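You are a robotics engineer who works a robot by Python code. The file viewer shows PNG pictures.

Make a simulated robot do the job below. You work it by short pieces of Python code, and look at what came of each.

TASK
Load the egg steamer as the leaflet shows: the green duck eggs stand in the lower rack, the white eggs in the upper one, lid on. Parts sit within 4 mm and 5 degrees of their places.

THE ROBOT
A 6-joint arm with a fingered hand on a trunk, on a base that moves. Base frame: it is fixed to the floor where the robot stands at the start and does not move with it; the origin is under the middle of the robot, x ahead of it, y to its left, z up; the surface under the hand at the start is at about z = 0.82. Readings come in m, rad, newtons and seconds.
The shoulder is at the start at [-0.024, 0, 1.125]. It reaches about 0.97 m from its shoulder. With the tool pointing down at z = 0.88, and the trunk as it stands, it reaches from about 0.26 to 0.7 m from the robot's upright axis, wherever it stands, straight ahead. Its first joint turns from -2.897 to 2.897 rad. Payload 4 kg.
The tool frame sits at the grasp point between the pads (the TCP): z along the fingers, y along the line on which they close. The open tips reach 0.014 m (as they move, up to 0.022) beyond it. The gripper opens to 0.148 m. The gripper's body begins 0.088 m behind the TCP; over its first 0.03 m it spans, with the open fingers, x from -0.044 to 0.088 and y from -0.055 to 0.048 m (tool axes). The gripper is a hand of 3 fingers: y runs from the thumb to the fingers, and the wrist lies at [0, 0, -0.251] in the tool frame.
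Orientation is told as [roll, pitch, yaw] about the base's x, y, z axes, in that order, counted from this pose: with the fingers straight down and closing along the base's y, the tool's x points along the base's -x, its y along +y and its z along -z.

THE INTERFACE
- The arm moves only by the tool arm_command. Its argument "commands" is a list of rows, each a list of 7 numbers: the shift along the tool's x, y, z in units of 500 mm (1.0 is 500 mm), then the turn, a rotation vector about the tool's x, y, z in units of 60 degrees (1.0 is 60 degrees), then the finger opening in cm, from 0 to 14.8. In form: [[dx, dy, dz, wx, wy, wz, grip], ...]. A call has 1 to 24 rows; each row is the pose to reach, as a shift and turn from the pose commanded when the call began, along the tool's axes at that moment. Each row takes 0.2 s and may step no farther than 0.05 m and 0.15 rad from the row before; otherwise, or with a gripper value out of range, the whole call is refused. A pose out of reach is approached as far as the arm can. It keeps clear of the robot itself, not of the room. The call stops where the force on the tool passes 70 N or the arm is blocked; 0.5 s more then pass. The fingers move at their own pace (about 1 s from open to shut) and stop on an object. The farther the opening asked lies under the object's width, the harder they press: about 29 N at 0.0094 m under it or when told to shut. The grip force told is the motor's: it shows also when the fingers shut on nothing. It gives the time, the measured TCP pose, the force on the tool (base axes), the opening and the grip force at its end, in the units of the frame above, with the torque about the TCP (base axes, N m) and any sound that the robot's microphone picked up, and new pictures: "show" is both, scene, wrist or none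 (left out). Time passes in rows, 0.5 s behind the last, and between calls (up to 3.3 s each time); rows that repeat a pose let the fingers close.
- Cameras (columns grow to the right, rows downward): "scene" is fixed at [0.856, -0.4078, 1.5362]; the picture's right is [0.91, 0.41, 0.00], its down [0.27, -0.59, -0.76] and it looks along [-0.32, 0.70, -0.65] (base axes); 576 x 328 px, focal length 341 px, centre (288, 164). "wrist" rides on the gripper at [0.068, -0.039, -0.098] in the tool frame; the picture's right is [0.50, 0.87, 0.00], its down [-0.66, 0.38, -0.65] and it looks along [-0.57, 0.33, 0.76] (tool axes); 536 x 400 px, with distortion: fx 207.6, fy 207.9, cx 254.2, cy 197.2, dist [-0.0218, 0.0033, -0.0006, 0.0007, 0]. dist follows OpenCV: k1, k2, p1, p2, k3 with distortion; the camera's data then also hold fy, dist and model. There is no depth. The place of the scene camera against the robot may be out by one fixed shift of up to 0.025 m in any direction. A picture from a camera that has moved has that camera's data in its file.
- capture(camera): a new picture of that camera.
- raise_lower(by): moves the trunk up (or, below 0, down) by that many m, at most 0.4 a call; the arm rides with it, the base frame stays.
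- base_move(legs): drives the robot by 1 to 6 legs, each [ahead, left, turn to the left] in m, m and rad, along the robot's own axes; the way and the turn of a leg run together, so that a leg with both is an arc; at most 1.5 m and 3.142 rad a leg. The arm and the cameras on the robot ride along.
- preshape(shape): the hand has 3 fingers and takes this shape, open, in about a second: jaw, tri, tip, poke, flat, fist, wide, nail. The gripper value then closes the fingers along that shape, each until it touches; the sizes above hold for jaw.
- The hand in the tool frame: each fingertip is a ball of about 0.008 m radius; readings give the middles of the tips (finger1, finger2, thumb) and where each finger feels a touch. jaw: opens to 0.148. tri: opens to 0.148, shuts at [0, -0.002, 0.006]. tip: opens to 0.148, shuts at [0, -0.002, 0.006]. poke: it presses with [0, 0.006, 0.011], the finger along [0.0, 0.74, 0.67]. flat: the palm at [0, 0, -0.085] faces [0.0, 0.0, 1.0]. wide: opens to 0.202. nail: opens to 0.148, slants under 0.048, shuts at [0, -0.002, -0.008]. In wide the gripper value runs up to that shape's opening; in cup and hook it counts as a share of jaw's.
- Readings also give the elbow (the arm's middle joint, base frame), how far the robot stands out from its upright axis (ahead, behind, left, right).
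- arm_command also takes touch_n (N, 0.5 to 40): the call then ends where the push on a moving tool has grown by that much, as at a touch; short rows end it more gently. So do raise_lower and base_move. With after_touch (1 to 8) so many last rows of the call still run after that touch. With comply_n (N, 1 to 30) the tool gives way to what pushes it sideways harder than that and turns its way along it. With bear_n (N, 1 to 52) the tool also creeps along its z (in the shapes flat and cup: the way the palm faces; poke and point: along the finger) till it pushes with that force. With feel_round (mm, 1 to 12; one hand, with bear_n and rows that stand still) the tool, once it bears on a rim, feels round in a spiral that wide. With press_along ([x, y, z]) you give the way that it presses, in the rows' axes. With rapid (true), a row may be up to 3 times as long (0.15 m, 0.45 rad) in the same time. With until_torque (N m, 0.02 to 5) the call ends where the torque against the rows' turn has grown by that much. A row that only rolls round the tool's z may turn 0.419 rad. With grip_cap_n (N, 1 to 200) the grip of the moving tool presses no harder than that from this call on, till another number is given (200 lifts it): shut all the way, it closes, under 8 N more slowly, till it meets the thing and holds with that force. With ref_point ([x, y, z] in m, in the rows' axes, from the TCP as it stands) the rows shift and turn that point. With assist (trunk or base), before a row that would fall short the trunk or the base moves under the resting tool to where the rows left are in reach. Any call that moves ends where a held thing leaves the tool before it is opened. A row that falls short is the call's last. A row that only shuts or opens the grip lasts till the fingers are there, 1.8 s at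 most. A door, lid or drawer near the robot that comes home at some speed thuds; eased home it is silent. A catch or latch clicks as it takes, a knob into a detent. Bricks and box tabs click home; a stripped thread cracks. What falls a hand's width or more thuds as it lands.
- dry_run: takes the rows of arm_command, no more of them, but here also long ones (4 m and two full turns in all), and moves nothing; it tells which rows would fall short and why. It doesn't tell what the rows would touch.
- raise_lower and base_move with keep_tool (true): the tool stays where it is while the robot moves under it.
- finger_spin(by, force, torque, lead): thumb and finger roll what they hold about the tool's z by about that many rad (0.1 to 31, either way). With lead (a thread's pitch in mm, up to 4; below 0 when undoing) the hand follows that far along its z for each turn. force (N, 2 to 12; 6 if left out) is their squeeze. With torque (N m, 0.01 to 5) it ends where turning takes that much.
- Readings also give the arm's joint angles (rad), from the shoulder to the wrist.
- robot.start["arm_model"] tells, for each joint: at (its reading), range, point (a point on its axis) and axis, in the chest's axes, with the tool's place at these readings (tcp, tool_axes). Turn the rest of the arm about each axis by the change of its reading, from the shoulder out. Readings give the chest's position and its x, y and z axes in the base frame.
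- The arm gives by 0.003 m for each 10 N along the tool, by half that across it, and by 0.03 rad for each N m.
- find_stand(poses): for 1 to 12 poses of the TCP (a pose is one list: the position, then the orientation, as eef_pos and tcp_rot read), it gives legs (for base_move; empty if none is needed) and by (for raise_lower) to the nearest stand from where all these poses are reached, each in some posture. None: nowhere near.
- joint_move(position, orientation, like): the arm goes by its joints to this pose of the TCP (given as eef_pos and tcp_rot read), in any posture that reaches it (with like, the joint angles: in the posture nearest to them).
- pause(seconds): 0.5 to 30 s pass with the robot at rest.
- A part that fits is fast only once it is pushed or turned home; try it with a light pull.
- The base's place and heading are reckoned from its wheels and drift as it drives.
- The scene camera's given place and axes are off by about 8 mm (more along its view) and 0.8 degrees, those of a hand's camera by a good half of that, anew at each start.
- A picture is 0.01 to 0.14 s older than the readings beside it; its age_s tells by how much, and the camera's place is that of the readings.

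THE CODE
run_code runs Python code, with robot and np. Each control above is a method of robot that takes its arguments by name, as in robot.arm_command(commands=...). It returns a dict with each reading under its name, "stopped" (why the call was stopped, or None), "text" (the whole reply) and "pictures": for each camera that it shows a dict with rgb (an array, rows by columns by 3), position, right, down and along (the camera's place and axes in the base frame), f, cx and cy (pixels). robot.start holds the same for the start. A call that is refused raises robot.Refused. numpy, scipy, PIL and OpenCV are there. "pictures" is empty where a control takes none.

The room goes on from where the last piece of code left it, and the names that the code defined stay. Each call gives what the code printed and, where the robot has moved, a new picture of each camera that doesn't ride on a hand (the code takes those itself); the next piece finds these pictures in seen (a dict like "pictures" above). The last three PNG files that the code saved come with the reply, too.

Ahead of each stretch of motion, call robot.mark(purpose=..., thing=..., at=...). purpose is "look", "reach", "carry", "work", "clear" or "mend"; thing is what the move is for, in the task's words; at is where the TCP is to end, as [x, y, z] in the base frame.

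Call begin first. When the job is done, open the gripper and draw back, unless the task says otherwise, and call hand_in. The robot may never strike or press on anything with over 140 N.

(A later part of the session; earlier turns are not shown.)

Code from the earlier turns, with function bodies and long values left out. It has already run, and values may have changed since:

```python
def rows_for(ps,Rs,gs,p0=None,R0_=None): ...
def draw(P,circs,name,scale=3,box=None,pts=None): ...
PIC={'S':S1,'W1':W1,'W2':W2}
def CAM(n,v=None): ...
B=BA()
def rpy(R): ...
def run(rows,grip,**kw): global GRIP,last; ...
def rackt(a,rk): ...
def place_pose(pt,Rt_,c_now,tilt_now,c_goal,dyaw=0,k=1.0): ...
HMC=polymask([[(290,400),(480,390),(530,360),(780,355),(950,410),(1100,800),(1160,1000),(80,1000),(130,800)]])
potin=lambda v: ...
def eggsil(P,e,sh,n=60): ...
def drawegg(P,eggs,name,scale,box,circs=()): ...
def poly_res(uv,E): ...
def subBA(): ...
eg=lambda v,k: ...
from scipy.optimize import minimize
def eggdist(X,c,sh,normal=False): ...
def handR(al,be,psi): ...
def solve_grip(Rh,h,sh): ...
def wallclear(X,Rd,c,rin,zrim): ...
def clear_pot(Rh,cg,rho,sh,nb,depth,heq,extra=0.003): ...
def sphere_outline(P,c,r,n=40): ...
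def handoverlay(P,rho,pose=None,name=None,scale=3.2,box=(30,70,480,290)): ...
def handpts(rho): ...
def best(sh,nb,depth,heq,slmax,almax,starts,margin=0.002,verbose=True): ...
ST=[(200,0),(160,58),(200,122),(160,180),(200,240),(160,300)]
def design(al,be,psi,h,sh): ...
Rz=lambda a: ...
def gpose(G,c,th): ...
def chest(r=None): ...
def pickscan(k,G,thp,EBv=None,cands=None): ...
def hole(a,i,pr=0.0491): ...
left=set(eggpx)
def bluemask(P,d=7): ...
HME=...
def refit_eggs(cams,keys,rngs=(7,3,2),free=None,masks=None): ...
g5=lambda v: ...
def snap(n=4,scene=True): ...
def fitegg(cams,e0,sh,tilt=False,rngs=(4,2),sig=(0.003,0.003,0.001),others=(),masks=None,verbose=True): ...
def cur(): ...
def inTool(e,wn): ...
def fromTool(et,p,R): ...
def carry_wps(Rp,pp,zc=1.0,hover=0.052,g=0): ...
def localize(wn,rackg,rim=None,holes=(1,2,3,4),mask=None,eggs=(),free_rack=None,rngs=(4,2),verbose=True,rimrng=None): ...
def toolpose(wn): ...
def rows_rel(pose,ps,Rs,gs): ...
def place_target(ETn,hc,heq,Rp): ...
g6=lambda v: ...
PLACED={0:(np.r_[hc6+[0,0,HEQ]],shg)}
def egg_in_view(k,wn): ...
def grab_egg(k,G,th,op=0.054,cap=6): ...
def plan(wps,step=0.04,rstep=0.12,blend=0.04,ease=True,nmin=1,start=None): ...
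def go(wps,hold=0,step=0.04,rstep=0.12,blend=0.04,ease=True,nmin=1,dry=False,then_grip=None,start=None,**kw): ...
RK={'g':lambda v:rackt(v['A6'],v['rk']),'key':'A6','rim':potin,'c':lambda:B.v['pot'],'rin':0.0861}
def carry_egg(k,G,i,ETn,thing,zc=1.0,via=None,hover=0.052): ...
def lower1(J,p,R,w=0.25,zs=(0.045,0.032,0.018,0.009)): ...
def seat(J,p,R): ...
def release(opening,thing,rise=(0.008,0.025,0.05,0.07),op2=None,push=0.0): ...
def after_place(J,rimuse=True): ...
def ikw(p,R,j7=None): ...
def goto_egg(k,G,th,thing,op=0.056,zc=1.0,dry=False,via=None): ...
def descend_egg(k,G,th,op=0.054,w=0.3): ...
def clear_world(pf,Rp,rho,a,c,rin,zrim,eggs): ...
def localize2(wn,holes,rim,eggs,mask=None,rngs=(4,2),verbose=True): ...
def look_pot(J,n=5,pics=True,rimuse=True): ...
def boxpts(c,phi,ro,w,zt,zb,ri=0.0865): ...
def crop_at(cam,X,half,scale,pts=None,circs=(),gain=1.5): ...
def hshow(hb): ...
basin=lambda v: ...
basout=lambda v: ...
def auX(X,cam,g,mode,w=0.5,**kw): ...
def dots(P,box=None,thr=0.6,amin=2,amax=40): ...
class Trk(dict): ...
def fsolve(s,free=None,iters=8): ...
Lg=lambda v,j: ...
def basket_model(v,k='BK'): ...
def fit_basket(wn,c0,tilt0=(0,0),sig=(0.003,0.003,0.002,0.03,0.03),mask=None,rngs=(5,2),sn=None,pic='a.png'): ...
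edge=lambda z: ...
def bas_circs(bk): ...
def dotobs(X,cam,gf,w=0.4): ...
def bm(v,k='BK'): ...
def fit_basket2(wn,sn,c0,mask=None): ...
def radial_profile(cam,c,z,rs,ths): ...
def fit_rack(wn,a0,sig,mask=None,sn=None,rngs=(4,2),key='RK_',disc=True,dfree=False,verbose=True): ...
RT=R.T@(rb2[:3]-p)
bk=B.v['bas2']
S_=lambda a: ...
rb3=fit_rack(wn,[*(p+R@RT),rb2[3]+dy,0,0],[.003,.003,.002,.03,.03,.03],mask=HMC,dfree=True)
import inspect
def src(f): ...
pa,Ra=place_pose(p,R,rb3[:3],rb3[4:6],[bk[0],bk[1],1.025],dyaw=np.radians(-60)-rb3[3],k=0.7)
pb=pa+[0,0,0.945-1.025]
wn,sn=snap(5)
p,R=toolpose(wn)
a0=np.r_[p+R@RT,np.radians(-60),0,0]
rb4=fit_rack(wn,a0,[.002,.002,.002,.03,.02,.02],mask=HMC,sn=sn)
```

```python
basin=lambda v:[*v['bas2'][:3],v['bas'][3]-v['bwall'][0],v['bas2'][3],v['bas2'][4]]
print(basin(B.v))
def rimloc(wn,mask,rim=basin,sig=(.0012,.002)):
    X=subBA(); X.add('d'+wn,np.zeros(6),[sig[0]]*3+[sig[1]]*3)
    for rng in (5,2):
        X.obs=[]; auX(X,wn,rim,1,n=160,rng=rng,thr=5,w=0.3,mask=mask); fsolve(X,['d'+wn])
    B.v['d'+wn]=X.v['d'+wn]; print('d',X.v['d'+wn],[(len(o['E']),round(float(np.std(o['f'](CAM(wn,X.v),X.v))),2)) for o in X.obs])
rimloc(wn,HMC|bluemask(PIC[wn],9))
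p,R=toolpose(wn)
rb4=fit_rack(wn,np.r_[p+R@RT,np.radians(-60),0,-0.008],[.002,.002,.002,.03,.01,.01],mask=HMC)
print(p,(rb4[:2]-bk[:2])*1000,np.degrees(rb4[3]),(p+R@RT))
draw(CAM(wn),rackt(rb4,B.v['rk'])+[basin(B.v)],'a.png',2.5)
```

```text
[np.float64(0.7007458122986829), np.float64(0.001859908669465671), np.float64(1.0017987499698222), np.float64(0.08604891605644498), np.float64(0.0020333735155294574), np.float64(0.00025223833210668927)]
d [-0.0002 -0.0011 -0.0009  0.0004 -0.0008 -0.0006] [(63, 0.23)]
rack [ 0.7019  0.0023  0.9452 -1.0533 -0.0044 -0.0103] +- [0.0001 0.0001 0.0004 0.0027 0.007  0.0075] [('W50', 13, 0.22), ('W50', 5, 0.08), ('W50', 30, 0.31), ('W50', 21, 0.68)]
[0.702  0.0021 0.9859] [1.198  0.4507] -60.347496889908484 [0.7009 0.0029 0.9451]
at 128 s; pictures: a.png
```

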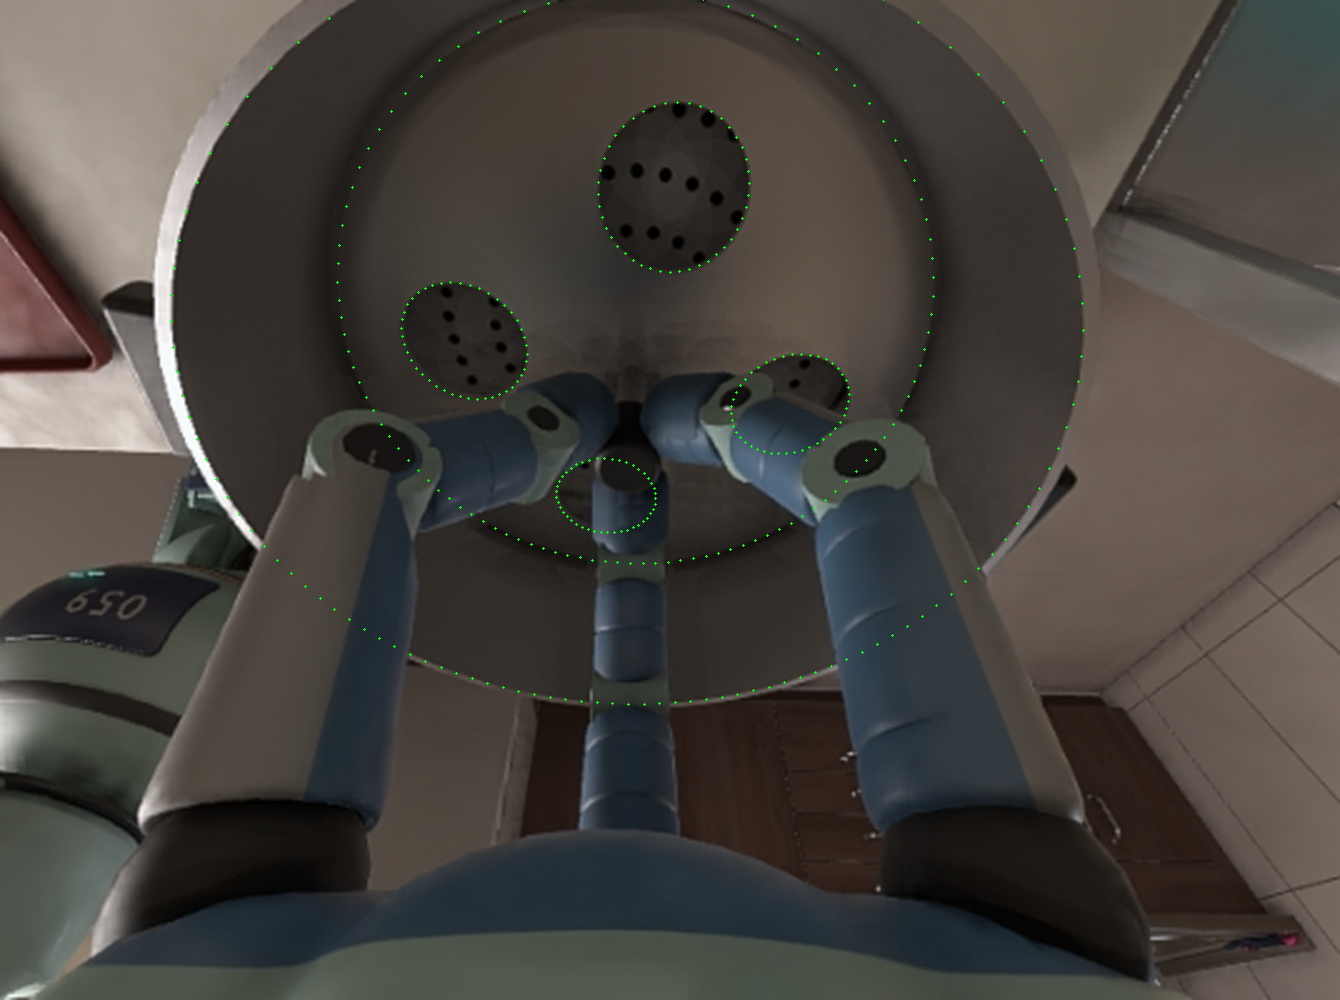

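```python
q=p+[-0.0009,-0.0003,0]
ps=[q-[0,0,z] for z in (0.004,0.008,0.0105,0.0125,0.0145,0.0165,0.0185,0.021)]
run(rows_rel((p,R),ps,[R]*len(ps),[0]*len(ps)),0,touch_n=3)
wn,sn=snap(5); rimloc(wn,HMC|bluemask(PIC[wn],9))
p,R=toolpose(wn)
rb5=fit_rack(wn,np.r_[p+R@RT,np.radians(-60),0,-0.004],[.002,.002,.002,.03,.01,.01],mask=HMC)
print(p,(rb5[:2]-bk[:2])*1000,np.degrees(rb5[3]),(p+R@RT))
draw(CAM(wn),rackt(rb5,B.v['rk'])+[basin(B.v)],'a.png',2.5)
```

```text
t 129.5 pos [0.702, 0.0016, 0.9753] rot [-0.008, -0.007, -2.949] F [1.0, 0.8, -0.1] T [0.0, 0.03, 0.01] open 0.0112 gf 20.0 stopped stopped in row 6: the force on the tool changed by as much as was asked; the commanded pose now lies on the row's line, as far along as the tool got
    touch: [[0.0067, 0.0039, 0.0048], [-0.0083, 0.003, 0.0067], [-0.0011, -0.0085, 0.0057]]
    joints allow a turn about the tool's z of: [1.745, -4.014]
    stopped in row 6: the force on the tool changed by as much as was asked; the commanded pose now lies on the row's line, as far along as the tool got
   cam-derived [0.7013 0.0012 0.9751] [-0.0087 -0.0078 -2.9489]
d [-0.001  -0.0011  0.0001  0.0003 -0.0007 -0.0004] [(64, 0.14)]
rack [ 0.6997  0.0022  0.9329 -1.0518 -0.0026 -0.0049] +- [0.0001 0.0001 0.0004 0.0027 0.0069 0.0077] [('W51', 20, 0.57), ('W51', 5, 0.09), ('W51', 30, 0.3), ('W51', 21, 0.38)]
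[0.7005 0.0021 0.974 ] [-1.0846  0.3009] -60.260867752602465 [0.6992 0.003  0.9332]
at 129 s; pictures: scene, a.png
```

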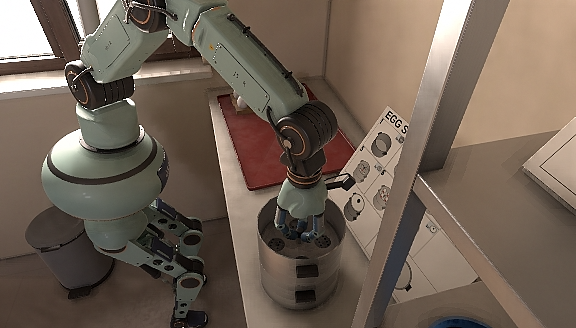

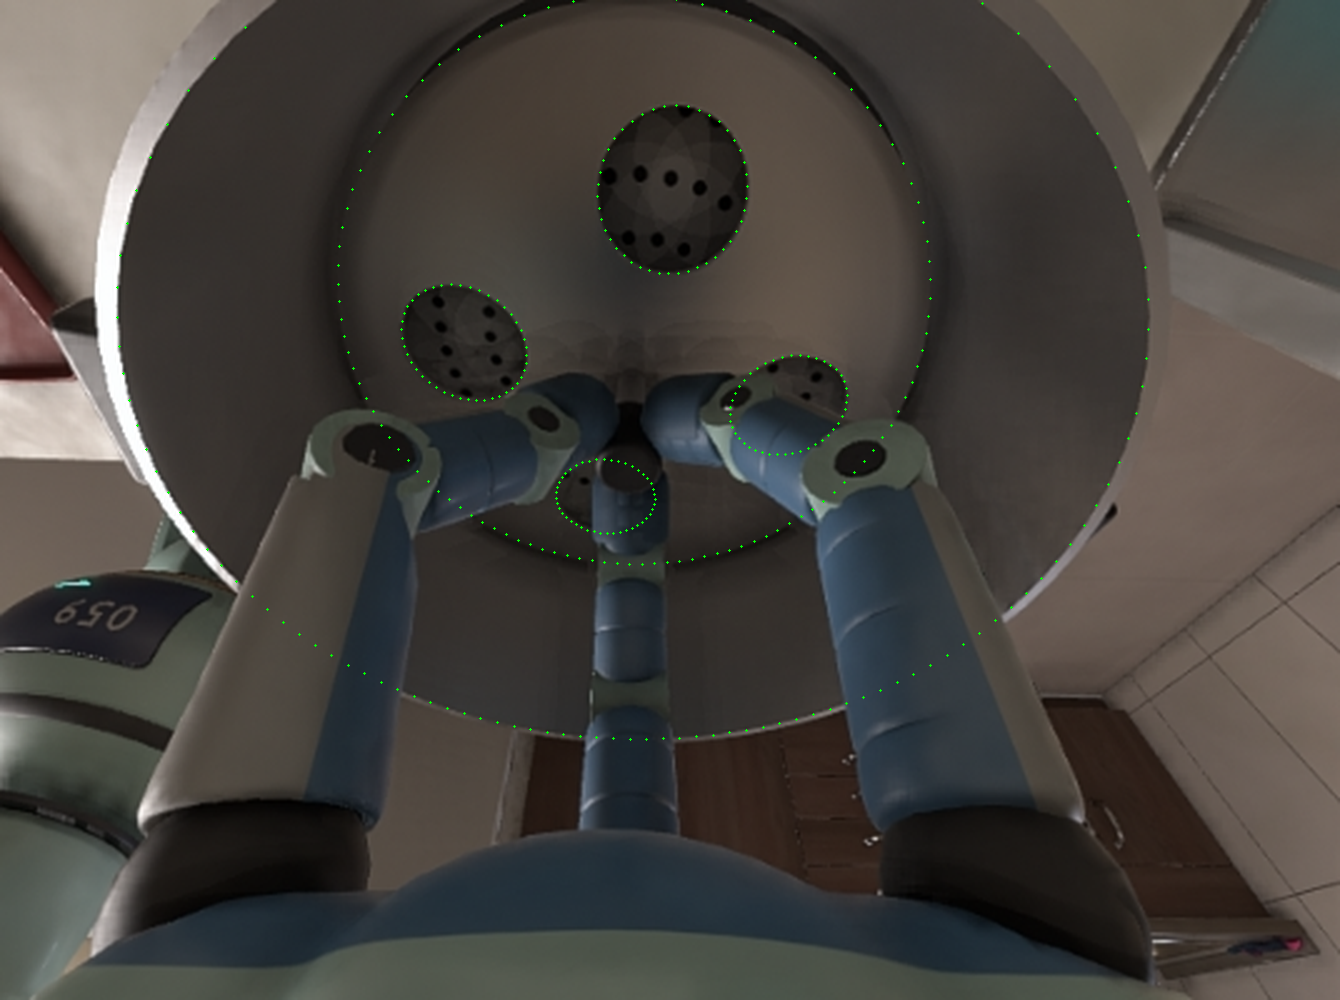

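```python
robot.mark(purpose='clear',thing='upper rack',at=[float(p[0]),float(p[1]),float(p[2]+0.085)])
q=p+[0.0005,0,-0.0009]
ps=[q,q,q]+[q+[0,0,z] for z in (0.01,0.035,0.065,0.085)]; gs=[0,0,0.034,0.034,0.034,0.036,0.045]
run(rows_rel((p,R),ps,[R]*len(ps),gs),gs[-1])
wn,sn=snap(6); rimloc(wn,HME|HMC|bluemask(PIC[wn],9))
U=fit_rack(wn,np.r_[rb5[:4],0,0],[.002,.002,.002,.03,.003,.003],mask=None,sn=sn)
print((U[:2]-bk[:2])*1000,np.degrees(U[3]))
draw(CAM(wn),rackt(U,B.v['rk'])+[basin(B.v)],'a.png',2.5)
draw(CAM(sn),rackt(U,B.v['rk'])+[[*B.v['bas2'][:3],0.0888,*B.v['bas2'][3:5]]],'b.png',7,(245,150,365,320))
```

```text
t 132.2 pos [0.7006, 0.0006, 1.0595] rot [-0.006, -0.013, -2.951] F [-0.5, 0.3, -0.4] T [0.02, 0.02, -0.02] open 0.0451 gf 0.1 stopped None
    joints allow a turn about the tool's z of: [1.745, -4.014]
   cam-derived [0.7012 0.0008 1.0597] [-0.0058 -0.0131 -2.9506]
d [-0.001   0.0001  0.0016 -0.0003 -0.0005 -0.0002] [(58, 0.11)]
rack [ 0.6999  0.0011  0.9329 -1.0584  0.     -0.0008] +- [0.0001 0.0001 0.0003 0.0022 0.0028 0.0028] [('W52', 55, 0.24), ('W52', 24, 0.14), ('W52', 30, 0.14), ('W52', 30, 0.17), ('W52', 30, 0.26), ('S52', 7, 0.73), ('S52', 20, 0.17), ('S52', 19, 0.64), ('S52', 18, 0.4)]
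[-0.8097 -0.7573] -60.63971521036903
at 132 s; pictures: scene, a.png, b.png
```

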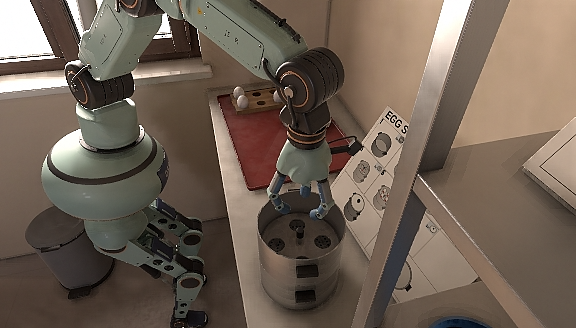

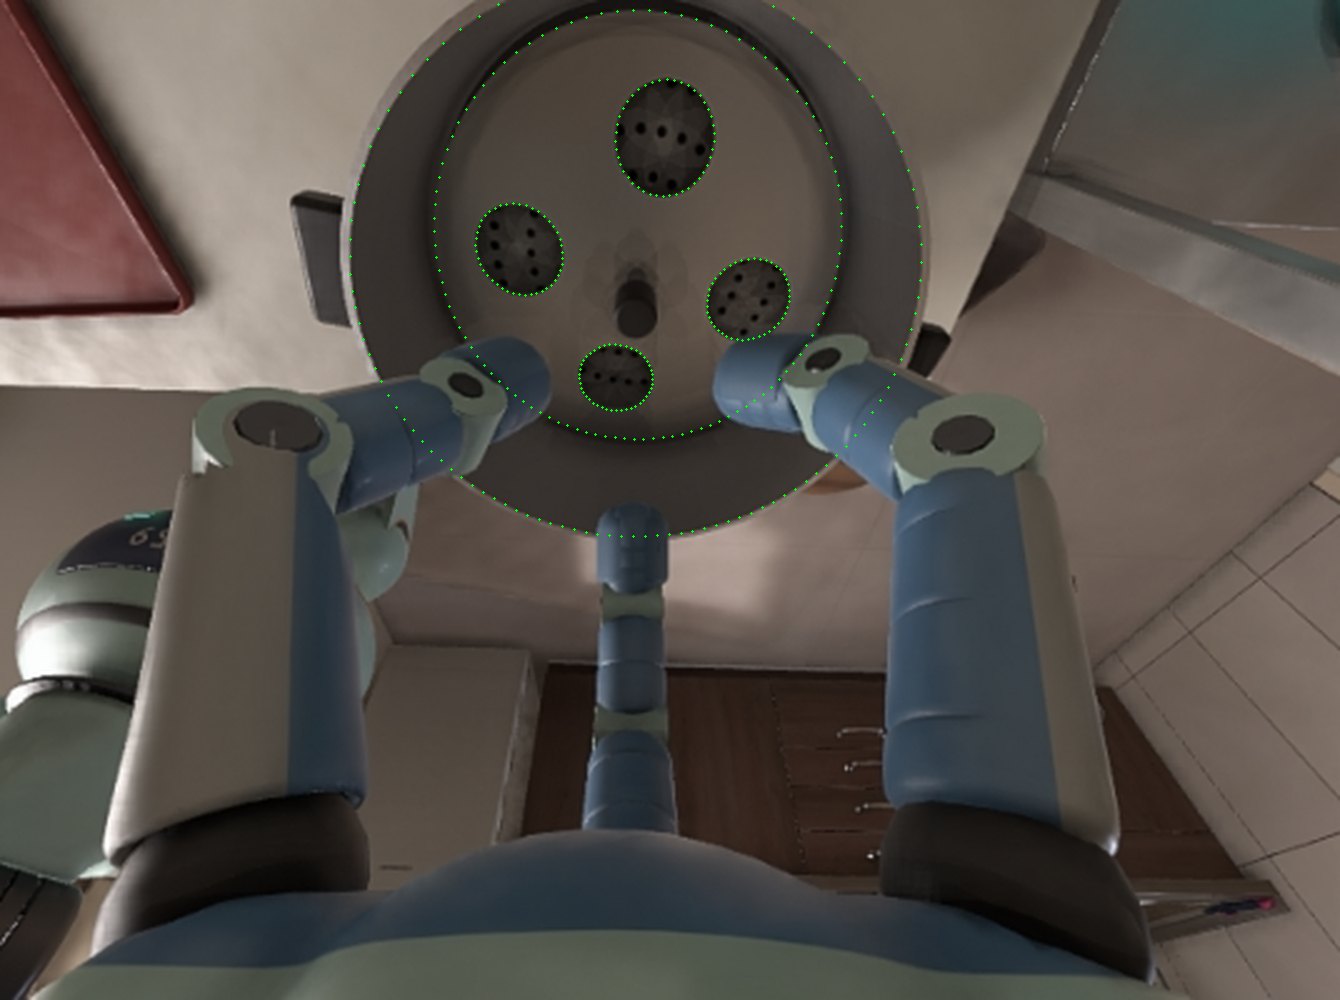

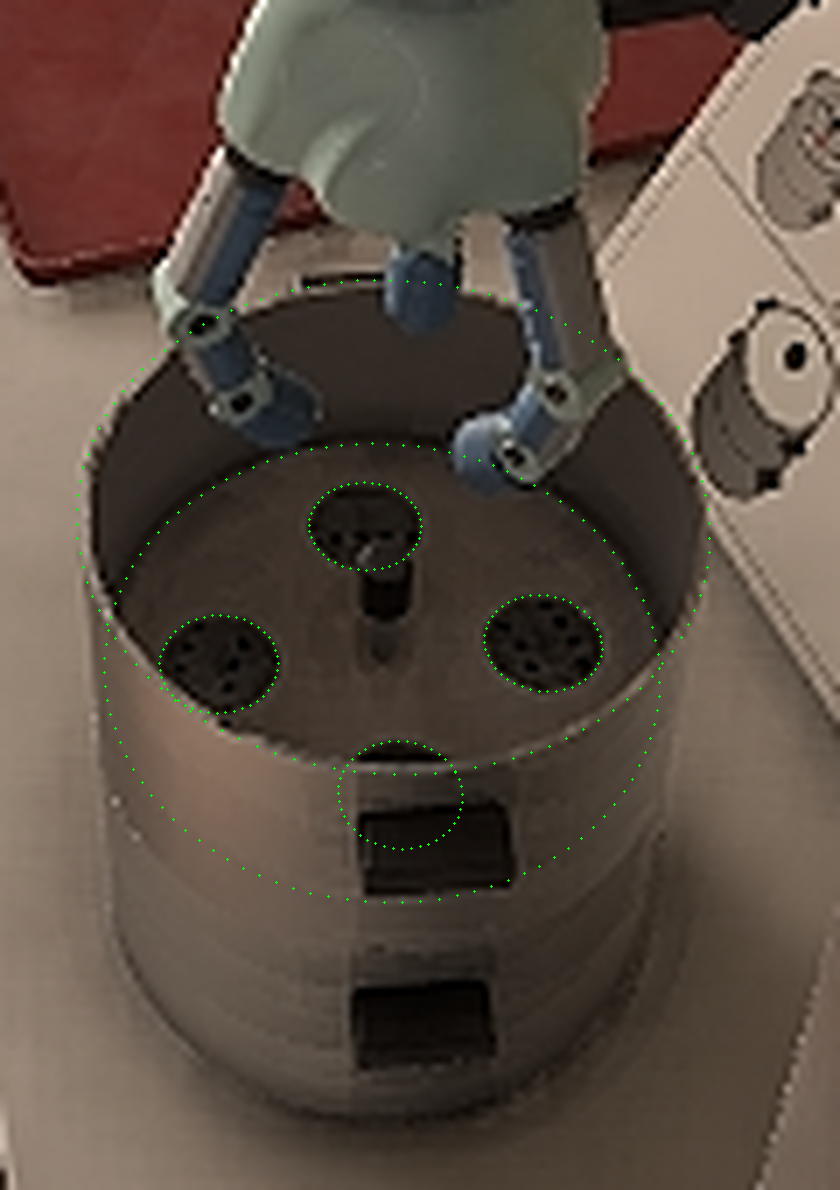

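```python
B.v['U']=U.copy(); B.v['U'][4:]=0
GREEN=dict(PLACED); RKlow=dict(RK); print(RK, B.v['A6'], B.v['shw'], B.v['shg'] if 'shg' in B.v else None)
PLACED.clear()
RK=dict(g=lambda v:rackt(v['U'],v['rk']),key='U',rim=basin,c=lambda:B.v['bas2'],rin=0.086)
shw=np.array(B.v['shw']); print(shw,ST, left)
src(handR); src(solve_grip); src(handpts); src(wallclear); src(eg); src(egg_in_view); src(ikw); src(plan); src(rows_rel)
for nm,d in [('a',(24,157,57,0.0132)),('b',(21,201,122,0.0143))]:
    G=design(*d,shw); print(nm,G['rho'],G['sl'],{k:round(float(v*1000),1) for k,v in clear_pot(G['Rl'],G['cg'],G['rho'],shw,[1,2,3],0.069,0.0142).items()})
```

```text
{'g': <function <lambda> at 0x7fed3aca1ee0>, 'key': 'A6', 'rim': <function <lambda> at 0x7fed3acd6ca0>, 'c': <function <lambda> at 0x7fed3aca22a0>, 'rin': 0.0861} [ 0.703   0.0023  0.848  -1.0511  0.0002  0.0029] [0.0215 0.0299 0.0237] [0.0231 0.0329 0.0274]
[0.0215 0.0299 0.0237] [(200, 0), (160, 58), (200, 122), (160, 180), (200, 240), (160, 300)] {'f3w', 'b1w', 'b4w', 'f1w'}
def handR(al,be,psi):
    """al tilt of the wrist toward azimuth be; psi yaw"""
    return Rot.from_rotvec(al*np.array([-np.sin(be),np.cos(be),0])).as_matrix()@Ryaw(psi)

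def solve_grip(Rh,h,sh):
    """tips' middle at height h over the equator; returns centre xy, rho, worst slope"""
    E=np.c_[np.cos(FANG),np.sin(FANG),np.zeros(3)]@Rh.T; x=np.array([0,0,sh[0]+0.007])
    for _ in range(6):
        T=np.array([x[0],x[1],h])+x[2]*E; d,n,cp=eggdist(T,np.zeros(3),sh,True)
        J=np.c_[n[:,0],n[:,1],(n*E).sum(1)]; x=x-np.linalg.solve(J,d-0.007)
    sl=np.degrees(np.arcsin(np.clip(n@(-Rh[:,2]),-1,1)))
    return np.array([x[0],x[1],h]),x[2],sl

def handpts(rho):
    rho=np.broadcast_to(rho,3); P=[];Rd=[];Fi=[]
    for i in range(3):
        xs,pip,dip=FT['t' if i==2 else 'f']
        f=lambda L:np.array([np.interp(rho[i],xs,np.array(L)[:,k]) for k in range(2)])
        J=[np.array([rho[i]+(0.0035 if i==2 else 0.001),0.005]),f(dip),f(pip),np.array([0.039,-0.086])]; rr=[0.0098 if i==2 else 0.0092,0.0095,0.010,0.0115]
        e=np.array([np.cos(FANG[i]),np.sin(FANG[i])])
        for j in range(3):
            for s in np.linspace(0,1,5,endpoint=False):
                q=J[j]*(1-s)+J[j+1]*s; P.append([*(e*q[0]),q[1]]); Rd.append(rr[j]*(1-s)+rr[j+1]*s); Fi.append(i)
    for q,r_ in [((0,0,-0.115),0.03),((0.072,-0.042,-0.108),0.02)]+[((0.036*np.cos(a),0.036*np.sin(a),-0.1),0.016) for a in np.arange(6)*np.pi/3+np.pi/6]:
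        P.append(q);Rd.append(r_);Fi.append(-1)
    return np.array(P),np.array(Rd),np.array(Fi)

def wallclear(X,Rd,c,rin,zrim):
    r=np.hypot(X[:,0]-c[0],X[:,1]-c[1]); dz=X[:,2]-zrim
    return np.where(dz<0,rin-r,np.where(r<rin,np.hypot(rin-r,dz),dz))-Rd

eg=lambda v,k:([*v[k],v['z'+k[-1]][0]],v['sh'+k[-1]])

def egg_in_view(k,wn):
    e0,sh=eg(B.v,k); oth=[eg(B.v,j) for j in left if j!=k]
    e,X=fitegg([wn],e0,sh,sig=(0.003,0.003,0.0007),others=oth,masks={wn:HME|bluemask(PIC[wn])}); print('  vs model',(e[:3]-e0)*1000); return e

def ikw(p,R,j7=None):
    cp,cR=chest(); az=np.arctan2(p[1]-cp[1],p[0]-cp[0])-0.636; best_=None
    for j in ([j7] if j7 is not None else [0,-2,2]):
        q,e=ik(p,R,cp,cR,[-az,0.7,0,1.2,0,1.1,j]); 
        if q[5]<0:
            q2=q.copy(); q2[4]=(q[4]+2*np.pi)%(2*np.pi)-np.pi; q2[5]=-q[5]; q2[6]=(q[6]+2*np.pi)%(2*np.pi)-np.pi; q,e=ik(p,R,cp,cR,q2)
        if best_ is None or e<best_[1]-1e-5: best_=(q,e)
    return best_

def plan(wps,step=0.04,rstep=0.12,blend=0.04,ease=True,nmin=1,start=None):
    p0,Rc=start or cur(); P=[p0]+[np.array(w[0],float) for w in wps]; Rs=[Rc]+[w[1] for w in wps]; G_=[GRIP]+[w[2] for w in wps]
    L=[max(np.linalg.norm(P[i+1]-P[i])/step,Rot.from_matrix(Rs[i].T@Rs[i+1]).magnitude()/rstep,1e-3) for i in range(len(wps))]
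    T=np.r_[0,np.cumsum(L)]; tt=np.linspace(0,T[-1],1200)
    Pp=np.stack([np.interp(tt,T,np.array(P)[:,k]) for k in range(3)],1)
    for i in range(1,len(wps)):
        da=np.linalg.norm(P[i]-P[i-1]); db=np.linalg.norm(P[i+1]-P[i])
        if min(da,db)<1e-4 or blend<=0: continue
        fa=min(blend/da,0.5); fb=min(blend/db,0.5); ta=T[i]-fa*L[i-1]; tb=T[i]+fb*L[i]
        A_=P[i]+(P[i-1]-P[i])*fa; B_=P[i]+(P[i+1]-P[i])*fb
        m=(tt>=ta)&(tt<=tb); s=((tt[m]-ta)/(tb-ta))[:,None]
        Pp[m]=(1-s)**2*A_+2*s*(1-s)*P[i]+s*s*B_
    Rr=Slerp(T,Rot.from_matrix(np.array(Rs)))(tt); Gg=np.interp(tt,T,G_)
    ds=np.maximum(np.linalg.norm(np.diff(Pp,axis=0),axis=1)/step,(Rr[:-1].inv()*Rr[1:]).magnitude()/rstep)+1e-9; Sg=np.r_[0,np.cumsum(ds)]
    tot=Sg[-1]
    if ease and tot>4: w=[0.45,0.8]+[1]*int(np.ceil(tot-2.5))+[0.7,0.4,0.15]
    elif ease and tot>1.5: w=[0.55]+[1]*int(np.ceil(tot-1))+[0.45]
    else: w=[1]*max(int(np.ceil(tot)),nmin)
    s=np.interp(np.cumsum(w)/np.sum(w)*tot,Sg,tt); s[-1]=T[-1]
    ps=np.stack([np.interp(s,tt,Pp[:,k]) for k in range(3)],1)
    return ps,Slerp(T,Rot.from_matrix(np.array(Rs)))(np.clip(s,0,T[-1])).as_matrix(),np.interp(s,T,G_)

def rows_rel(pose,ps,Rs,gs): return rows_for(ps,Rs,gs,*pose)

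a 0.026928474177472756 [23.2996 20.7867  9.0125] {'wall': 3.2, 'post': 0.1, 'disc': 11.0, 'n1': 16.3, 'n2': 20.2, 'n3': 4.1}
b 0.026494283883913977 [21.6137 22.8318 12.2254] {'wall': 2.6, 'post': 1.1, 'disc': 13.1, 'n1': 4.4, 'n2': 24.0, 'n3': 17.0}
at 132 s; pictures: none, as the robot has not moved
```

```python
import time
t0=time.time()
print('no neighbours'); r0=best(shw,[],0.069,0.0142,21,27,ST[:3])
print('nb 1 (previous hole, ccw)'); r1=best(shw,[1],0.069,0.0142,21,27,ST[:3])
print('nb 1,2,3'); r2=best(shw,[1,2,3],0.069,0.0142,21,27,ST)
print(time.time()-t0)
```

```text
no neighbours
   al,be,psi [ 27. 196.   3.] h 11.1 rho 0.0276 sl [21.  5. 17.] {'wall': 2.0, 'post': 2.0, 'disc': 6.6}
   al,be,psi [ 27. 159.  60.] h 12.0 rho 0.0274 sl [21. 18.  7.] {'wall': 2.9, 'post': 2.9, 'disc': 8.9}
   al,be,psi [ 27. 191. 120.] h 11.1 rho 0.0276 sl [17. 21.  7.] {'wall': 2.6, 'post': 4.5, 'disc': 6.2}
nb 1 (previous hole, ccw)
   al,be,psi [ 25. 205.   1.] h 12.1 rho 0.0273 sl [21.  8. 19.] {'wall': 0.9, 'post': 0.9, 'disc': 10.0, 'n1': 2.9}
   al,be,psi [ 27. 159.  60.] h 12.0 rho 0.0274 sl [21. 18.  7.] {'wall': 2.9, 'post': 2.9, 'disc': 8.9, 'n1': 11.9}
   al,be,psi [ 20. 198. 123.] h 12.9 rho 0.0269 sl [18. 21. 10.] {'wall': 1.5, 'post': 1.6, 'disc': 11.6, 'n1': 3.6}
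nb 1,2,3
   al,be,psi [ 25. 205.   1.] h 12.1 rho 0.0273 sl [21.  8. 19.] {'wall': 0.9, 'post': 0.9, 'disc': 10.0, 'n1': 2.9, 'n2': 19.8, 'n3': 14.6}
   al,be,psi [ 21. 155.  60.] h 13.1 rho 0.0269 sl [20. 20. 10.] {'wall': 1.7, 'post': 1.7, 'disc': 12.5, 'n1': 15.4, 'n2': 24.6, 'n3': 3.7}
   al,be,psi [ 20. 198. 123.] h 12.9 rho 0.0269 sl [18. 21. 10.] {'wall': 1.5, 'post': 1.6, 'disc': 11.6, 'n1': 3.6, 'n2': 24.0, 'n3': 17.9}
   al,be,psi [ 25. 155. 178.] h 12.1 rho 0.0273 sl [ 8. 21. 19.] {'wall': 0.9, 'post': 0.9, 'disc': 10.0, 'n1': 14.8, 'n2': 19.8, 'n3': 3.0}
   al,be,psi [ 27. 199. 239.] h 11.3 rho 0.0276 sl [ 6. 18. 20.] {'wall': 1.4, 'post': 1.4, 'disc': 6.6, 'n1': 3.4, 'n2': 17.7, 'n3': 11.4}
   al,be,psi [ 27. 162. 301.] h 11.7 rho 0.0275 sl [18.  7. 21.] {'wall': 1.4, 'post': 1.4, 'disc': 6.9, 'n1': 11.8, 'n2': 18.1, 'n3': 3.4}
6.099792003631592
at 132 s; pictures: none, as the robot has not moved
```

```python
GW={'b':design(26,200,120,0.0120,shw),'a4':design(22,156,60,0.0128,shw)}
for nm,G in GW.items(): print(nm,G['rho'],G['sl'],{k:round(float(v*1000),1) for k,v in clear_pot(G['Rl'],G['cg'],G['rho'],shw,[1,2,3],0.069,0.0142).items()})
G=design(24,157,57,0.0132,B.v['shg']); print('green ref',G['sl'],{k:round(float(v*1000),1) for k,v in clear_pot(G['Rl'],G['cg'],G['rho'],B.v['shg'],[1,2,3],0.0665,0.0185).items()})
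for i,nm in [(-3,'b'),(-2,'b'),(-1,'b'),(0,'a4')]:
    G=GW[nm]; hc,thh=hole(B.v['U'],i); pf,Rp=gpose(G,hc+[0,0,0.0142],thh)
    print('hole',i,np.degrees(thh).round(),pf,ikw(pf,Rp)[0].round(2),ikw(pf+[0,0,0.13],Rp)[0].round(2),ikw(pf+[0,0,0.13],Rp)[1],
          clear_world(pf,Rp,G['rho']+0.003,B.v['U'],B.v['bas2'],0.086,1.0018,{}),clear_world(pf,Rp,G['rho'],B.v['U'],B.v['bas2'],0.086,1.0018,{}))
print('first: b4w'); _=pickscan('b4w',GW['b'],0,B.v,np.radians(np.arange(-310,-200,15)))
print('first: b1w'); _=pickscan('b1w',GW['b'],0,B.v,np.radians(np.arange(-310,-180,15)))
print('f3w'); _=pickscan('f3w',GW['b'],0,B.v,np.radians(np.arange(-230,-60,15)))
print('f1w'); _=pickscan('f1w',GW['b'],0,B.v,np.radians(np.arange(-230,-60,15)))
print('last f1w'); _=pickscan('f1w',GW['a4'],0,B.v,np.radians(np.arange(-80,40,15)))
print('last f3w'); _=pickscan('f3w',GW['a4'],0,B.v,np.radians(np.arange(-80,40,15)))
```

```text
b 0.027357599885104632 [18.9907 21.8015  7.24  ] {'wall': 2.7, 'post': 2.8, 'disc': 9.1, 'n1': 0.9, 'n2': 19.7, 'n3': 12.8}
a4 0.02701750815427284 [20.3246 19.1661  9.3233] {'wall': 1.6, 'post': 2.1, 'disc': 11.9, 'n1': 14.8, 'n2': 24.2, 'n3': 3.0}
green ref [21.9988 18.9297  7.539 ] {'wall': 1.4, 'post': 1.0, 'disc': 14.8, 'n1': 14.7, 'n2': 17.6, 'n3': 1.4}
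hole -3 -331.0 [0.7389 0.0211 0.9645] [0.95 0.7  0.   1.42 0.71 0.88 1.36] [0.98 0.56 0.   1.28 0.6  1.12 1.54] 1.3835227648519154e-10 {'wall': 3.8, 'post': 2.5} {'wall': 6.3, 'post': 1.2}
hole -2 -241.0 [0.6799 0.0401 0.9645] [0.86 0.95 0.   0.91 0.3  1.61 0.24] [0.88 0.88 0.   0.68 0.31 1.91 0.31] 4.926034479681741e-13 {'wall': 2.7, 'post': 2.5} {'wall': 5.3, 'post': 1.2}
hole -1 -151.0 [ 0.661  -0.0189  0.9645] [ 0.73  0.79  0.    1.21 -0.29  1.32 -1.02] [ 0.74  0.67  0.    1.05 -0.28  1.59 -1.12] 7.043553250517801e-13 {'wall': 1.6, 'post': 2.5} {'wall': 4.1, 'post': 1.2}
hole 0 -61.0 [ 0.7234 -0.0368  0.9655] [ 0.74  0.73  0.    1.3  -0.35  0.97 -1.46] [ 0.76  0.61  0.    1.14 -0.3   1.23 -1.59] 1.0497926093752383e-09 {'wall': 1.2, 'post': 1.8} {'wall': 3.8, 'post': 0.7}
first: b4w
    th -310 clear 41.1 wall 0.08 q [-0.61  0.79  0.    1.51 -0.34  0.28 -3.  ] err 0.0126 elbow hi 1.5
    th -295 clear 43.1 wall 0.077 q [-0.55  0.79  0.    1.49  0.22  0.32  2.45] err 0.0 elbow hi 1.45
    th -280 clear 27.6 wall 0.074 q [-0.5   0.82  0.    1.42  0.46  0.45  1.96] err 0.0 elbow hi 1.39
    th -265 clear 16.1 wall 0.073 q [-0.46  0.86  0.    1.32  0.53  0.62  1.65] err 0.0 elbow hi 1.28
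    th -250 clear 13.5 wall 0.074 q [-0.44  0.93  0.    1.17  0.51  0.81  1.43] err 0.0 elbow hi 1.13
    th -235 clear 19.8 wall 0.077 q [-0.43  1.02  0.    0.98  0.47  1.03  1.25] err 0.0 elbow hi 0.93
    th -220 clear 30.3 wall 0.064 q [-0.43  1.15  0.    0.71  0.41  1.26  1.09] err 0.0 elbow hi 0.64
    th -205 clear 42.9 wall 0.051 q [-0.44  1.38  0.    0.21  0.36  1.59  0.97] err 0.0076 elbow hi 0.21
first: b1w
    th -310 clear -5.9 wall 0.101 q [-0.85  0.52  0.    2.18 -2.02  0.23 -1.1 ] err 0.0 elbow hi 2.15
    th -295 clear -2.6 wall 0.097 q [-0.77  0.51  0.    2.19 -2.72  0.12 -0.7 ] err 0.0028 elbow hi 2.17
    th -280 clear 7.7 wall 0.094 q [-0.7   0.51  0.    2.17  2.11  0.11  0.45] err 0.0 elbow hi 2.14
    th -265 clear 20.6 wall 0.093 q [-0.64  0.53  0.    2.12  1.36  0.23  0.91] err 0.0 elbow hi 2.08
    th -250 clear 23.3 wall 0.095 q [-0.6   0.56  0.    2.04  1.02  0.37  0.97] err 0.0 elbow hi 2.0
    th -235 clear 8.8 wall 0.098 q [-0.57  0.6   0.    1.94  0.8   0.52  0.93] err 0.0 elbow hi 1.91
    th -220 clear -4.4 wall 0.085 q [-0.56  0.64  0.    1.82  0.64  0.68  0.84] err 0.0 elbow hi 1.79
    th -205 clear -11.4 wall 0.071 q [-0.57  0.7   0.    1.71  0.51  0.82  0.74] err 0.0 elbow hi 1.68
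    th -190 clear -5.9 wall 0.061 q [-0.59  0.75  0.    1.59  0.39  0.96  0.62] err 0.0 elbow hi 1.56
f3w
    th -230 clear 50.0 wall 0.153 q [-0.35  0.8   0.    1.44  0.54  0.88  0.96] err 0.0 elbow hi 1.4
    th -215 clear 43.7 wall 0.138 q [-0.36  0.87  0.    1.29  0.45  1.05  0.82] err 0.0 elbow hi 1.25
    th -200 clear 32.1 wall 0.126 q [-0.38  0.95  0.    1.13  0.36  1.21  0.67] err 0.0 elbow hi 1.09
    th -185 clear 23.9 wall 0.116 q [-0.41  1.02  0.    0.97  0.27  1.36  0.51] err 0.0 elbow hi 0.92
    th -170 clear 20.1 wall 0.111 q [-0.44  1.1   0.    0.81  0.18  1.5   0.34] err 0.0 elbow hi 0.76
    th -155 clear 22.7 wall 0.108 q [-0.48  1.17  0.    0.68  0.09  1.61  0.15] err 0.0 elbow hi 0.6
    th -140 clear 32.3 wall 0.079 q [-0.52  1.21  0.    0.59 -0.01  1.68 -0.05] err 0.0 elbow hi 0.49
    th -125 clear 45.8 wall 0.053 q [-0.57  1.21  0.    0.59 -0.11  1.68 -0.26] err 0.0 elbow hi 0.49
    th -110 clear 37.8 wall 0.032 q [-0.61  1.18  0.    0.67 -0.21  1.62 -0.45] err 0.0 elbow hi 0.6
    th -95 clear 23.1 wall 0.016 q [-0.65  1.12  0.    0.81 -0.31  1.52 -0.63] err 0.0 elbow hi 0.75
    th -80 clear 14.0 wall 0.009 q [-0.68  1.04  0.    0.96 -0.4   1.39 -0.8 ] err 0.0 elbow hi 0.92
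    th -65 clear 14.8 wall 0.009 q [-0.71  0.97  0.    1.12 -0.49  1.25 -0.95] err 0.0 elbow hi 1.08
f1w
    th -230 clear 22.2 wall 0.167 q [-0.42  0.56  0.    2.    0.76  0.6   0.74] err 0.0 elbow hi 1.97
    th -215 clear 28.7 wall 0.152 q [-0.43  0.61  0.    1.89  0.6   0.73  0.66] err 0.0 elbow hi 1.86
    th -200 clear 35.9 wall 0.139 q [-0.45  0.66  0.    1.78  0.46  0.86  0.57] err 0.0 elbow hi 1.75
    th -185 clear 26.3 wall 0.13 q [-0.49  0.7   0.    1.68  0.34  0.97  0.45] err 0.0 elbow hi 1.65
    th -170 clear 17.2 wall 0.124 q [-0.53  0.74  0.    1.59  0.23  1.07  0.32] err 0.0 elbow hi 1.56
    th -155 clear 7.5 wall 0.122 q [-0.57  0.78  0.    1.53  0.12  1.14  0.18] err 0.0 elbow hi 1.5
    th -140 clear -2.3 wall 0.093 q [-0.62  0.8   0.    1.48  0.02  1.19  0.04] err 0.0 elbow hi 1.45
    th -125 clear -5.9 wall 0.066 q [-0.67  0.81  0.    1.47 -0.08  1.21 -0.11] err 0.0 elbow hi 1.44
    th -110 clear 0.3 wall 0.045 q [-0.72  0.81  0.    1.48 -0.19  1.21 -0.26] err 0.0 elbow hi 1.45
    th -95 clear 11.8 wall 0.03 q [-0.77  0.79  0.    1.53 -0.29  1.17 -0.41] err 0.0 elbow hi 1.49
    th -80 clear 25.1 wall 0.022 q [-0.82  0.77  0.    1.59 -0.4   1.11 -0.54] err 0.0 elbow hi 1.56
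    th -65 clear 18.4 wall 0.022 q [-0.86  0.73  0.    1.68 -0.52  1.02 -0.67] err 0.0 elbow hi 1.65
last f1w
    th -80 clear -5.6 wall 0.075 q [-0.68  0.76  0.    1.55 -0.09  1.12  0.16] err 0.0 elbow hi 1.51
    th -65 clear -7.0 wall 0.057 q [-0.72  0.76  0.    1.56 -0.19  1.11  0.  ] err 0.0 elbow hi 1.52
    th -50 clear 1.5 wall 0.045 q [-0.77  0.75  0.    1.6  -0.29  1.07 -0.15] err 0.0 elbow hi 1.56
    th -35 clear 14.1 wall 0.038 q [-0.81  0.72  0.    1.66 -0.39  1.02 -0.29] err 0.0 elbow hi 1.62
    th -20 clear 27.2 wall 0.039 q [-0.84  0.69  0.    1.73 -0.49  0.94 -0.43] err 0.0 elbow hi 1.69
    th -5 clear 18.9 wall 0.046 q [-0.87  0.66  0.    1.82 -0.61  0.85 -0.56] err 0.0 elbow hi 1.78
    th 10 clear 6.5 wall 0.059 q [-0.88  0.62  0.    1.91 -0.74  0.75 -0.67] err 0.0 elbow hi 1.87
    th 25 clear -3.0 wall 0.078 q [-0.88  0.58  0.    2.   -0.89  0.65 -0.77] err 0.0 elbow hi 1.96
last f3w
    th -80 clear 35.2 wall 0.061 q [-0.57  1.11  0.    0.79 -0.11  1.52  0.02] err 0.0 elbow hi 0.71
    th -65 clear 49.7 wall 0.044 q [-0.6   1.08  0.    0.84 -0.2   1.47 -0.18] err 0.0 elbow hi 0.78
    th -50 clear 40.2 wall 0.031 q [-0.64  1.04  0.    0.94 -0.29  1.39 -0.36] err 0.0 elbow hi 0.88
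    th -35 clear 28.4 wall 0.025 q [-0.67  0.99  0.    1.06 -0.37  1.29 -0.54] err 0.0 elbow hi 1.01
    th -20 clear 21.9 wall 0.025 q [-0.69  0.93  0.    1.19 -0.45  1.17 -0.71] err 0.0 elbow hi 1.14
    th -5 clear 22.3 wall 0.033 q [-0.71  0.87  0.    1.32 -0.54  1.03 -0.87] err 0.0 elbow hi 1.28
    th 10 clear 28.2 wall 0.046 q [-0.71  0.81  0.    1.45 -0.62  0.89 -1.02] err 0.0 elbow hi 1.41
    th 25 clear 38.5 wall 0.065 q [-0.71  0.76  0.    1.57 -0.71  0.75 -1.19] err 0.0 elbow hi 1.53
at 132 s; pictures: none, as the robot has not moved
```

```python
HEQW=0.0142
def tune(i,occ,x0,slmax=21.5,almax=27):
    hc,thh=hole(B.v['U'],i); eggs={j:(hole(B.v['U'],j)[0]+[0,0,HEQW],shw) for j in occ}
    def ev(x):
        G=design(x[0],x[1],x[2],x[3]*1e-3,shw); pf,Rp=gpose(G,hc+[0,0,HEQW],thh); out={}
        for ex in (0,0.003):
            P,Rd,Fi=handpts(G['rho']+ex); X=P@Rp.T+pf; a=B.v['U']
            r=np.hypot(X[:,0]-a[0],X[:,1]-a[1]); z=X[:,2]-a[2]
            o={'wall':wallclear(X,Rd,B.v['bas2'],0.086,1.0018).min(),'post':min((np.hypot(np.maximum(r-0.0078,0),np.maximum(0,np.maximum(z-0.043,0.027-z)))-Rd).min(),(np.hypot(r-0.004,np.maximum(0,z-0.03))-Rd).min())}
            for j,(e_,s_) in eggs.items(): o['n%d'%j]=(eggdist(X,e_[:3],s_)-Rd).min()-0.001
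            for k,v in o.items(): out[k]=min(out.get(k,9),v)
        return G,out
    def cost(x):
        G,c=ev(x); return -min(c.values())*1000+max(0,np.abs(G['sl']).max()-slmax)+max(0,x[0]-almax)+0.01*x[0]
    x=np.array(x0,float)
    for _ in range(3):
        r=minimize(cost,x,method='Nelder-Mead',options=dict(maxfev=300,xatol=0.05,fatol=0.01,initial_simplex=x+np.r_[np.zeros((1,4)),np.diag([3,8,4,1.5])])); x=r.x
    G,c=ev(x); print(i,x.round(1),G['rho'].round(4),G['sl'].round(1),{k:round(float(v*1000),1) for k,v in c.items()}); return G
GH={}
GH[-3]=tune(-3,[],(26,200,120,12))
GH[-2]=tune(-2,[-3],(26,200,120,12))
GH[-1]=tune(-1,[-3,-2],(26,200,120,12))
GH[0]=tune(0,[-3,-2,-1],(22,156,60,12.8))
_=tune(0,[-3,-2,-1],(21,200,122,12.8))
print('b4w'); _=pickscan('b4w',GH[-3],0,B.v,np.radians(np.arange(-275,-240,10)))
print('b1w'); _=pickscan('b1w',GH[-2],0,B.v,np.radians(np.arange(-250,-130,10)))
```

```text
-3 [ 27.  201.5 115.1  12.8] 0.0271 [21.4 21.5  9.1] {'wall': 3.7, 'post': 3.7}
-2 [ 27.  194.6 118.2  12.1] 0.0274 [19.2 21.5  8.1] {'wall': 2.9, 'post': 3.4, 'n-3': 9.9}
-1 [ 26.8 200.3 117.5  12.7] 0.0272 [21.1 21.5  9.4] {'wall': 1.8, 'post': 2.5, 'n-3': 20.2, 'n-2': 9.5}
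0 [ 21.3 161.7  59.5  13.4] 0.0268 [21.5 20.6 10.6] {'wall': 1.4, 'post': 1.4, 'n-3': 14.6, 'n-2': 23.3, 'n-1': 1.4}
0 [ 21.9 203.  118.8  13.4] 0.0268 [19.8 21.5  9.9] {'wall': 1.6, 'post': 1.6, 'n-3': 1.6, 'n-2': 24.3, 'n-1': 13.0}
b4w
    th -275 clear 26.9 wall 0.075 q [-0.48  0.83  0.    1.4   0.55  0.51  1.88] err 0.0 elbow hi 1.37
    th -265 clear 19.4 wall 0.074 q [-0.46  0.87  0.    1.32  0.56  0.63  1.7 ] err 0.0 elbow hi 1.28
    th -255 clear 15.3 wall 0.074 q [-0.44  0.91  0.    1.22  0.55  0.76  1.56] err 0.0 elbow hi 1.18
    th -245 clear 15.5 wall 0.075 q [-0.43  0.96  0.    1.1   0.52  0.9   1.44] err 0.0 elbow hi 1.06
b1w
    th -250 clear 25.0 wall 0.095 q [-0.6   0.55  0.    2.08  1.19  0.33  0.82] err 0.0 elbow hi 2.05
    th -240 clear 15.3 wall 0.097 q [-0.58  0.57  0.    2.01  0.99  0.43  0.84] err 0.0 elbow hi 1.98
    th -230 clear 5.6 wall 0.099 q [-0.56  0.6   0.    1.94  0.84  0.53  0.82] err 0.0 elbow hi 1.91
    th -220 clear -3.6 wall 0.091 q [-0.56  0.63  0.    1.87  0.72  0.63  0.78] err 0.0 elbow hi 1.84
    th -210 clear -10.8 wall 0.082 q [-0.56  0.66  0.    1.79  0.62  0.73  0.73] err 0.0 elbow hi 1.76
    th -200 clear -12.5 wall 0.074 q [-0.56  0.7   0.    1.71  0.53  0.83  0.66] err 0.0 elbow hi 1.68
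    th -190 clear -8.1 wall 0.067 q [-0.58  0.74  0.    1.62  0.45  0.93  0.58] err 0.0 elbow hi 1.59
    th -180 clear -0.7 wall 0.061 q [-0.6   0.77  0.    1.55  0.37  1.02  0.5 ] err 0.0 elbow hi 1.52
    th -170 clear 7.9 wall 0.058 q [-0.62  0.81  0.    1.47  0.3   1.1   0.41] err 0.0 elbow hi 1.44
    th -160 clear 15.8 wall 0.056 q [-0.65  0.84  0.    1.4   0.23  1.17  0.32] err 0.0 elbow hi 1.37
    th -150 clear 22.5 wall 0.05 q [-0.67  0.87  0.    1.34  0.16  1.24  0.22] err 0.0 elbow hi 1.31
    th -140 clear 29.0 wall 0.03 q [-0.7   0.9   0.    1.29  0.1   1.29  0.12] err 0.0 elbow hi 1.26
at 132 s; pictures: none, as the robot has not moved
```

```python
for i in GH:
    G=GH[i]; hc,thh=hole(B.v['U'],i); pf,Rp=gpose(G,hc+[0,0,HEQW],thh)
    print(i,[(h,clear_world(pf+[0,0,h],Rp,G['rho'],B.v['U'],B.v['bas2'],0.086,1.0018,{})) for h in (0.07,0.06,0.05,0.04,0.02,0.01)])
k='b4w'; G=GH[-3]; thk=np.radians(-265)
goto_egg(k,G,thk,'white egg',op=0.053,zc=1.065,dry=True)
```

```text
-3 [(0.07, {'wall': 31.9, 'post': 43.0}), (0.06, {'wall': 26.8, 'post': 34.0}), (0.05, {'wall': 18.2, 'post': 25.6}), (0.04, {'wall': 10.8, 'post': 18.2}), (0.02, {'wall': 6.2, 'post': 6.6}), (0.01, {'wall': 6.2, 'post': 4.4})]
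-2 [(0.07, {'wall': 32.0, 'post': 40.3}), (0.06, {'wall': 25.6, 'post': 31.4}), (0.05, {'wall': 16.9, 'post': 23.1}), (0.04, {'wall': 9.5, 'post': 15.6}), (0.02, {'wall': 5.4, 'post': 4.7}), (0.01, {'wall': 5.4, 'post': 3.4})]
-1 [(0.07, {'wall': 30.3, 'post': 42.0}), (0.06, {'wall': 25.2, 'post': 33.0}), (0.05, {'wall': 17.0, 'post': 24.5}), (0.04, {'wall': 9.2, 'post': 17.0}), (0.02, {'wall': 4.4, 'post': 5.0}), (0.01, {'wall': 4.4, 'post': 2.9})]
0 [(0.07, {'wall': 32.0, 'post': 43.0}), (0.06, {'wall': 23.6, 'post': 33.9}), (0.05, {'wall': 14.9, 'post': 25.2}), (0.04, {'wall': 7.5, 'post': 17.4}), (0.02, {'wall': 4.1, 'post': 5.0}), (0.01, {'wall': 4.1, 'post': 2.1})]
turn [25.8979  7.0712 18.6025] [-0.46  0.87  0.    1.32  0.56  0.63  1.7 ]
21 every row is in reach
at 132 s; pictures: scene
```

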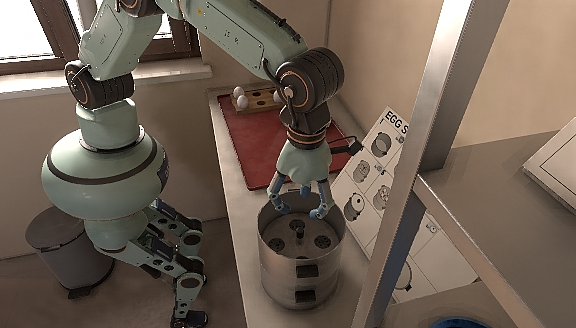

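```python
goto_egg(k,G,thk,'white egg',op=0.053,zc=1.065)
wn,sn=snap(4); e=egg_in_view(k,wn)
drawegg(CAM(wn),[eg(B.v,j) for j in left],'a.png',2.5,None)
```

```text
turn [25.8979  7.0712 18.6025] [-0.46  0.87  0.    1.32  0.56  0.63  1.7 ]
21 every row is in reach
t 136.9 pos [0.335, 0.7617, 0.9195] rot [-0.471, 0.029, -2.624] F [-0.1, -0.2, 0.6] T [-0.01, -0.01, 0.0] open 0.0529 gf 0.0 stopped None
    joints allow a turn about the tool's z of: [1.222, -4.712]
   cam-derived [0.3348 0.7611 0.9196] [-0.4708  0.0288 -2.6243]
[-0.461, 0.794, 0.0, 1.314, 0.511, 0.693, 1.77]
egg [ 0.3332  0.7654  0.8552 -0.      0.    ] +- [0.0003 0.0001 0.0005 0.0001 0.0001] [('W53', 44, 0.08)]
  vs model [ 0.3891  0.0516 -0.2526]
at 137 s; pictures: scene, a.png
```

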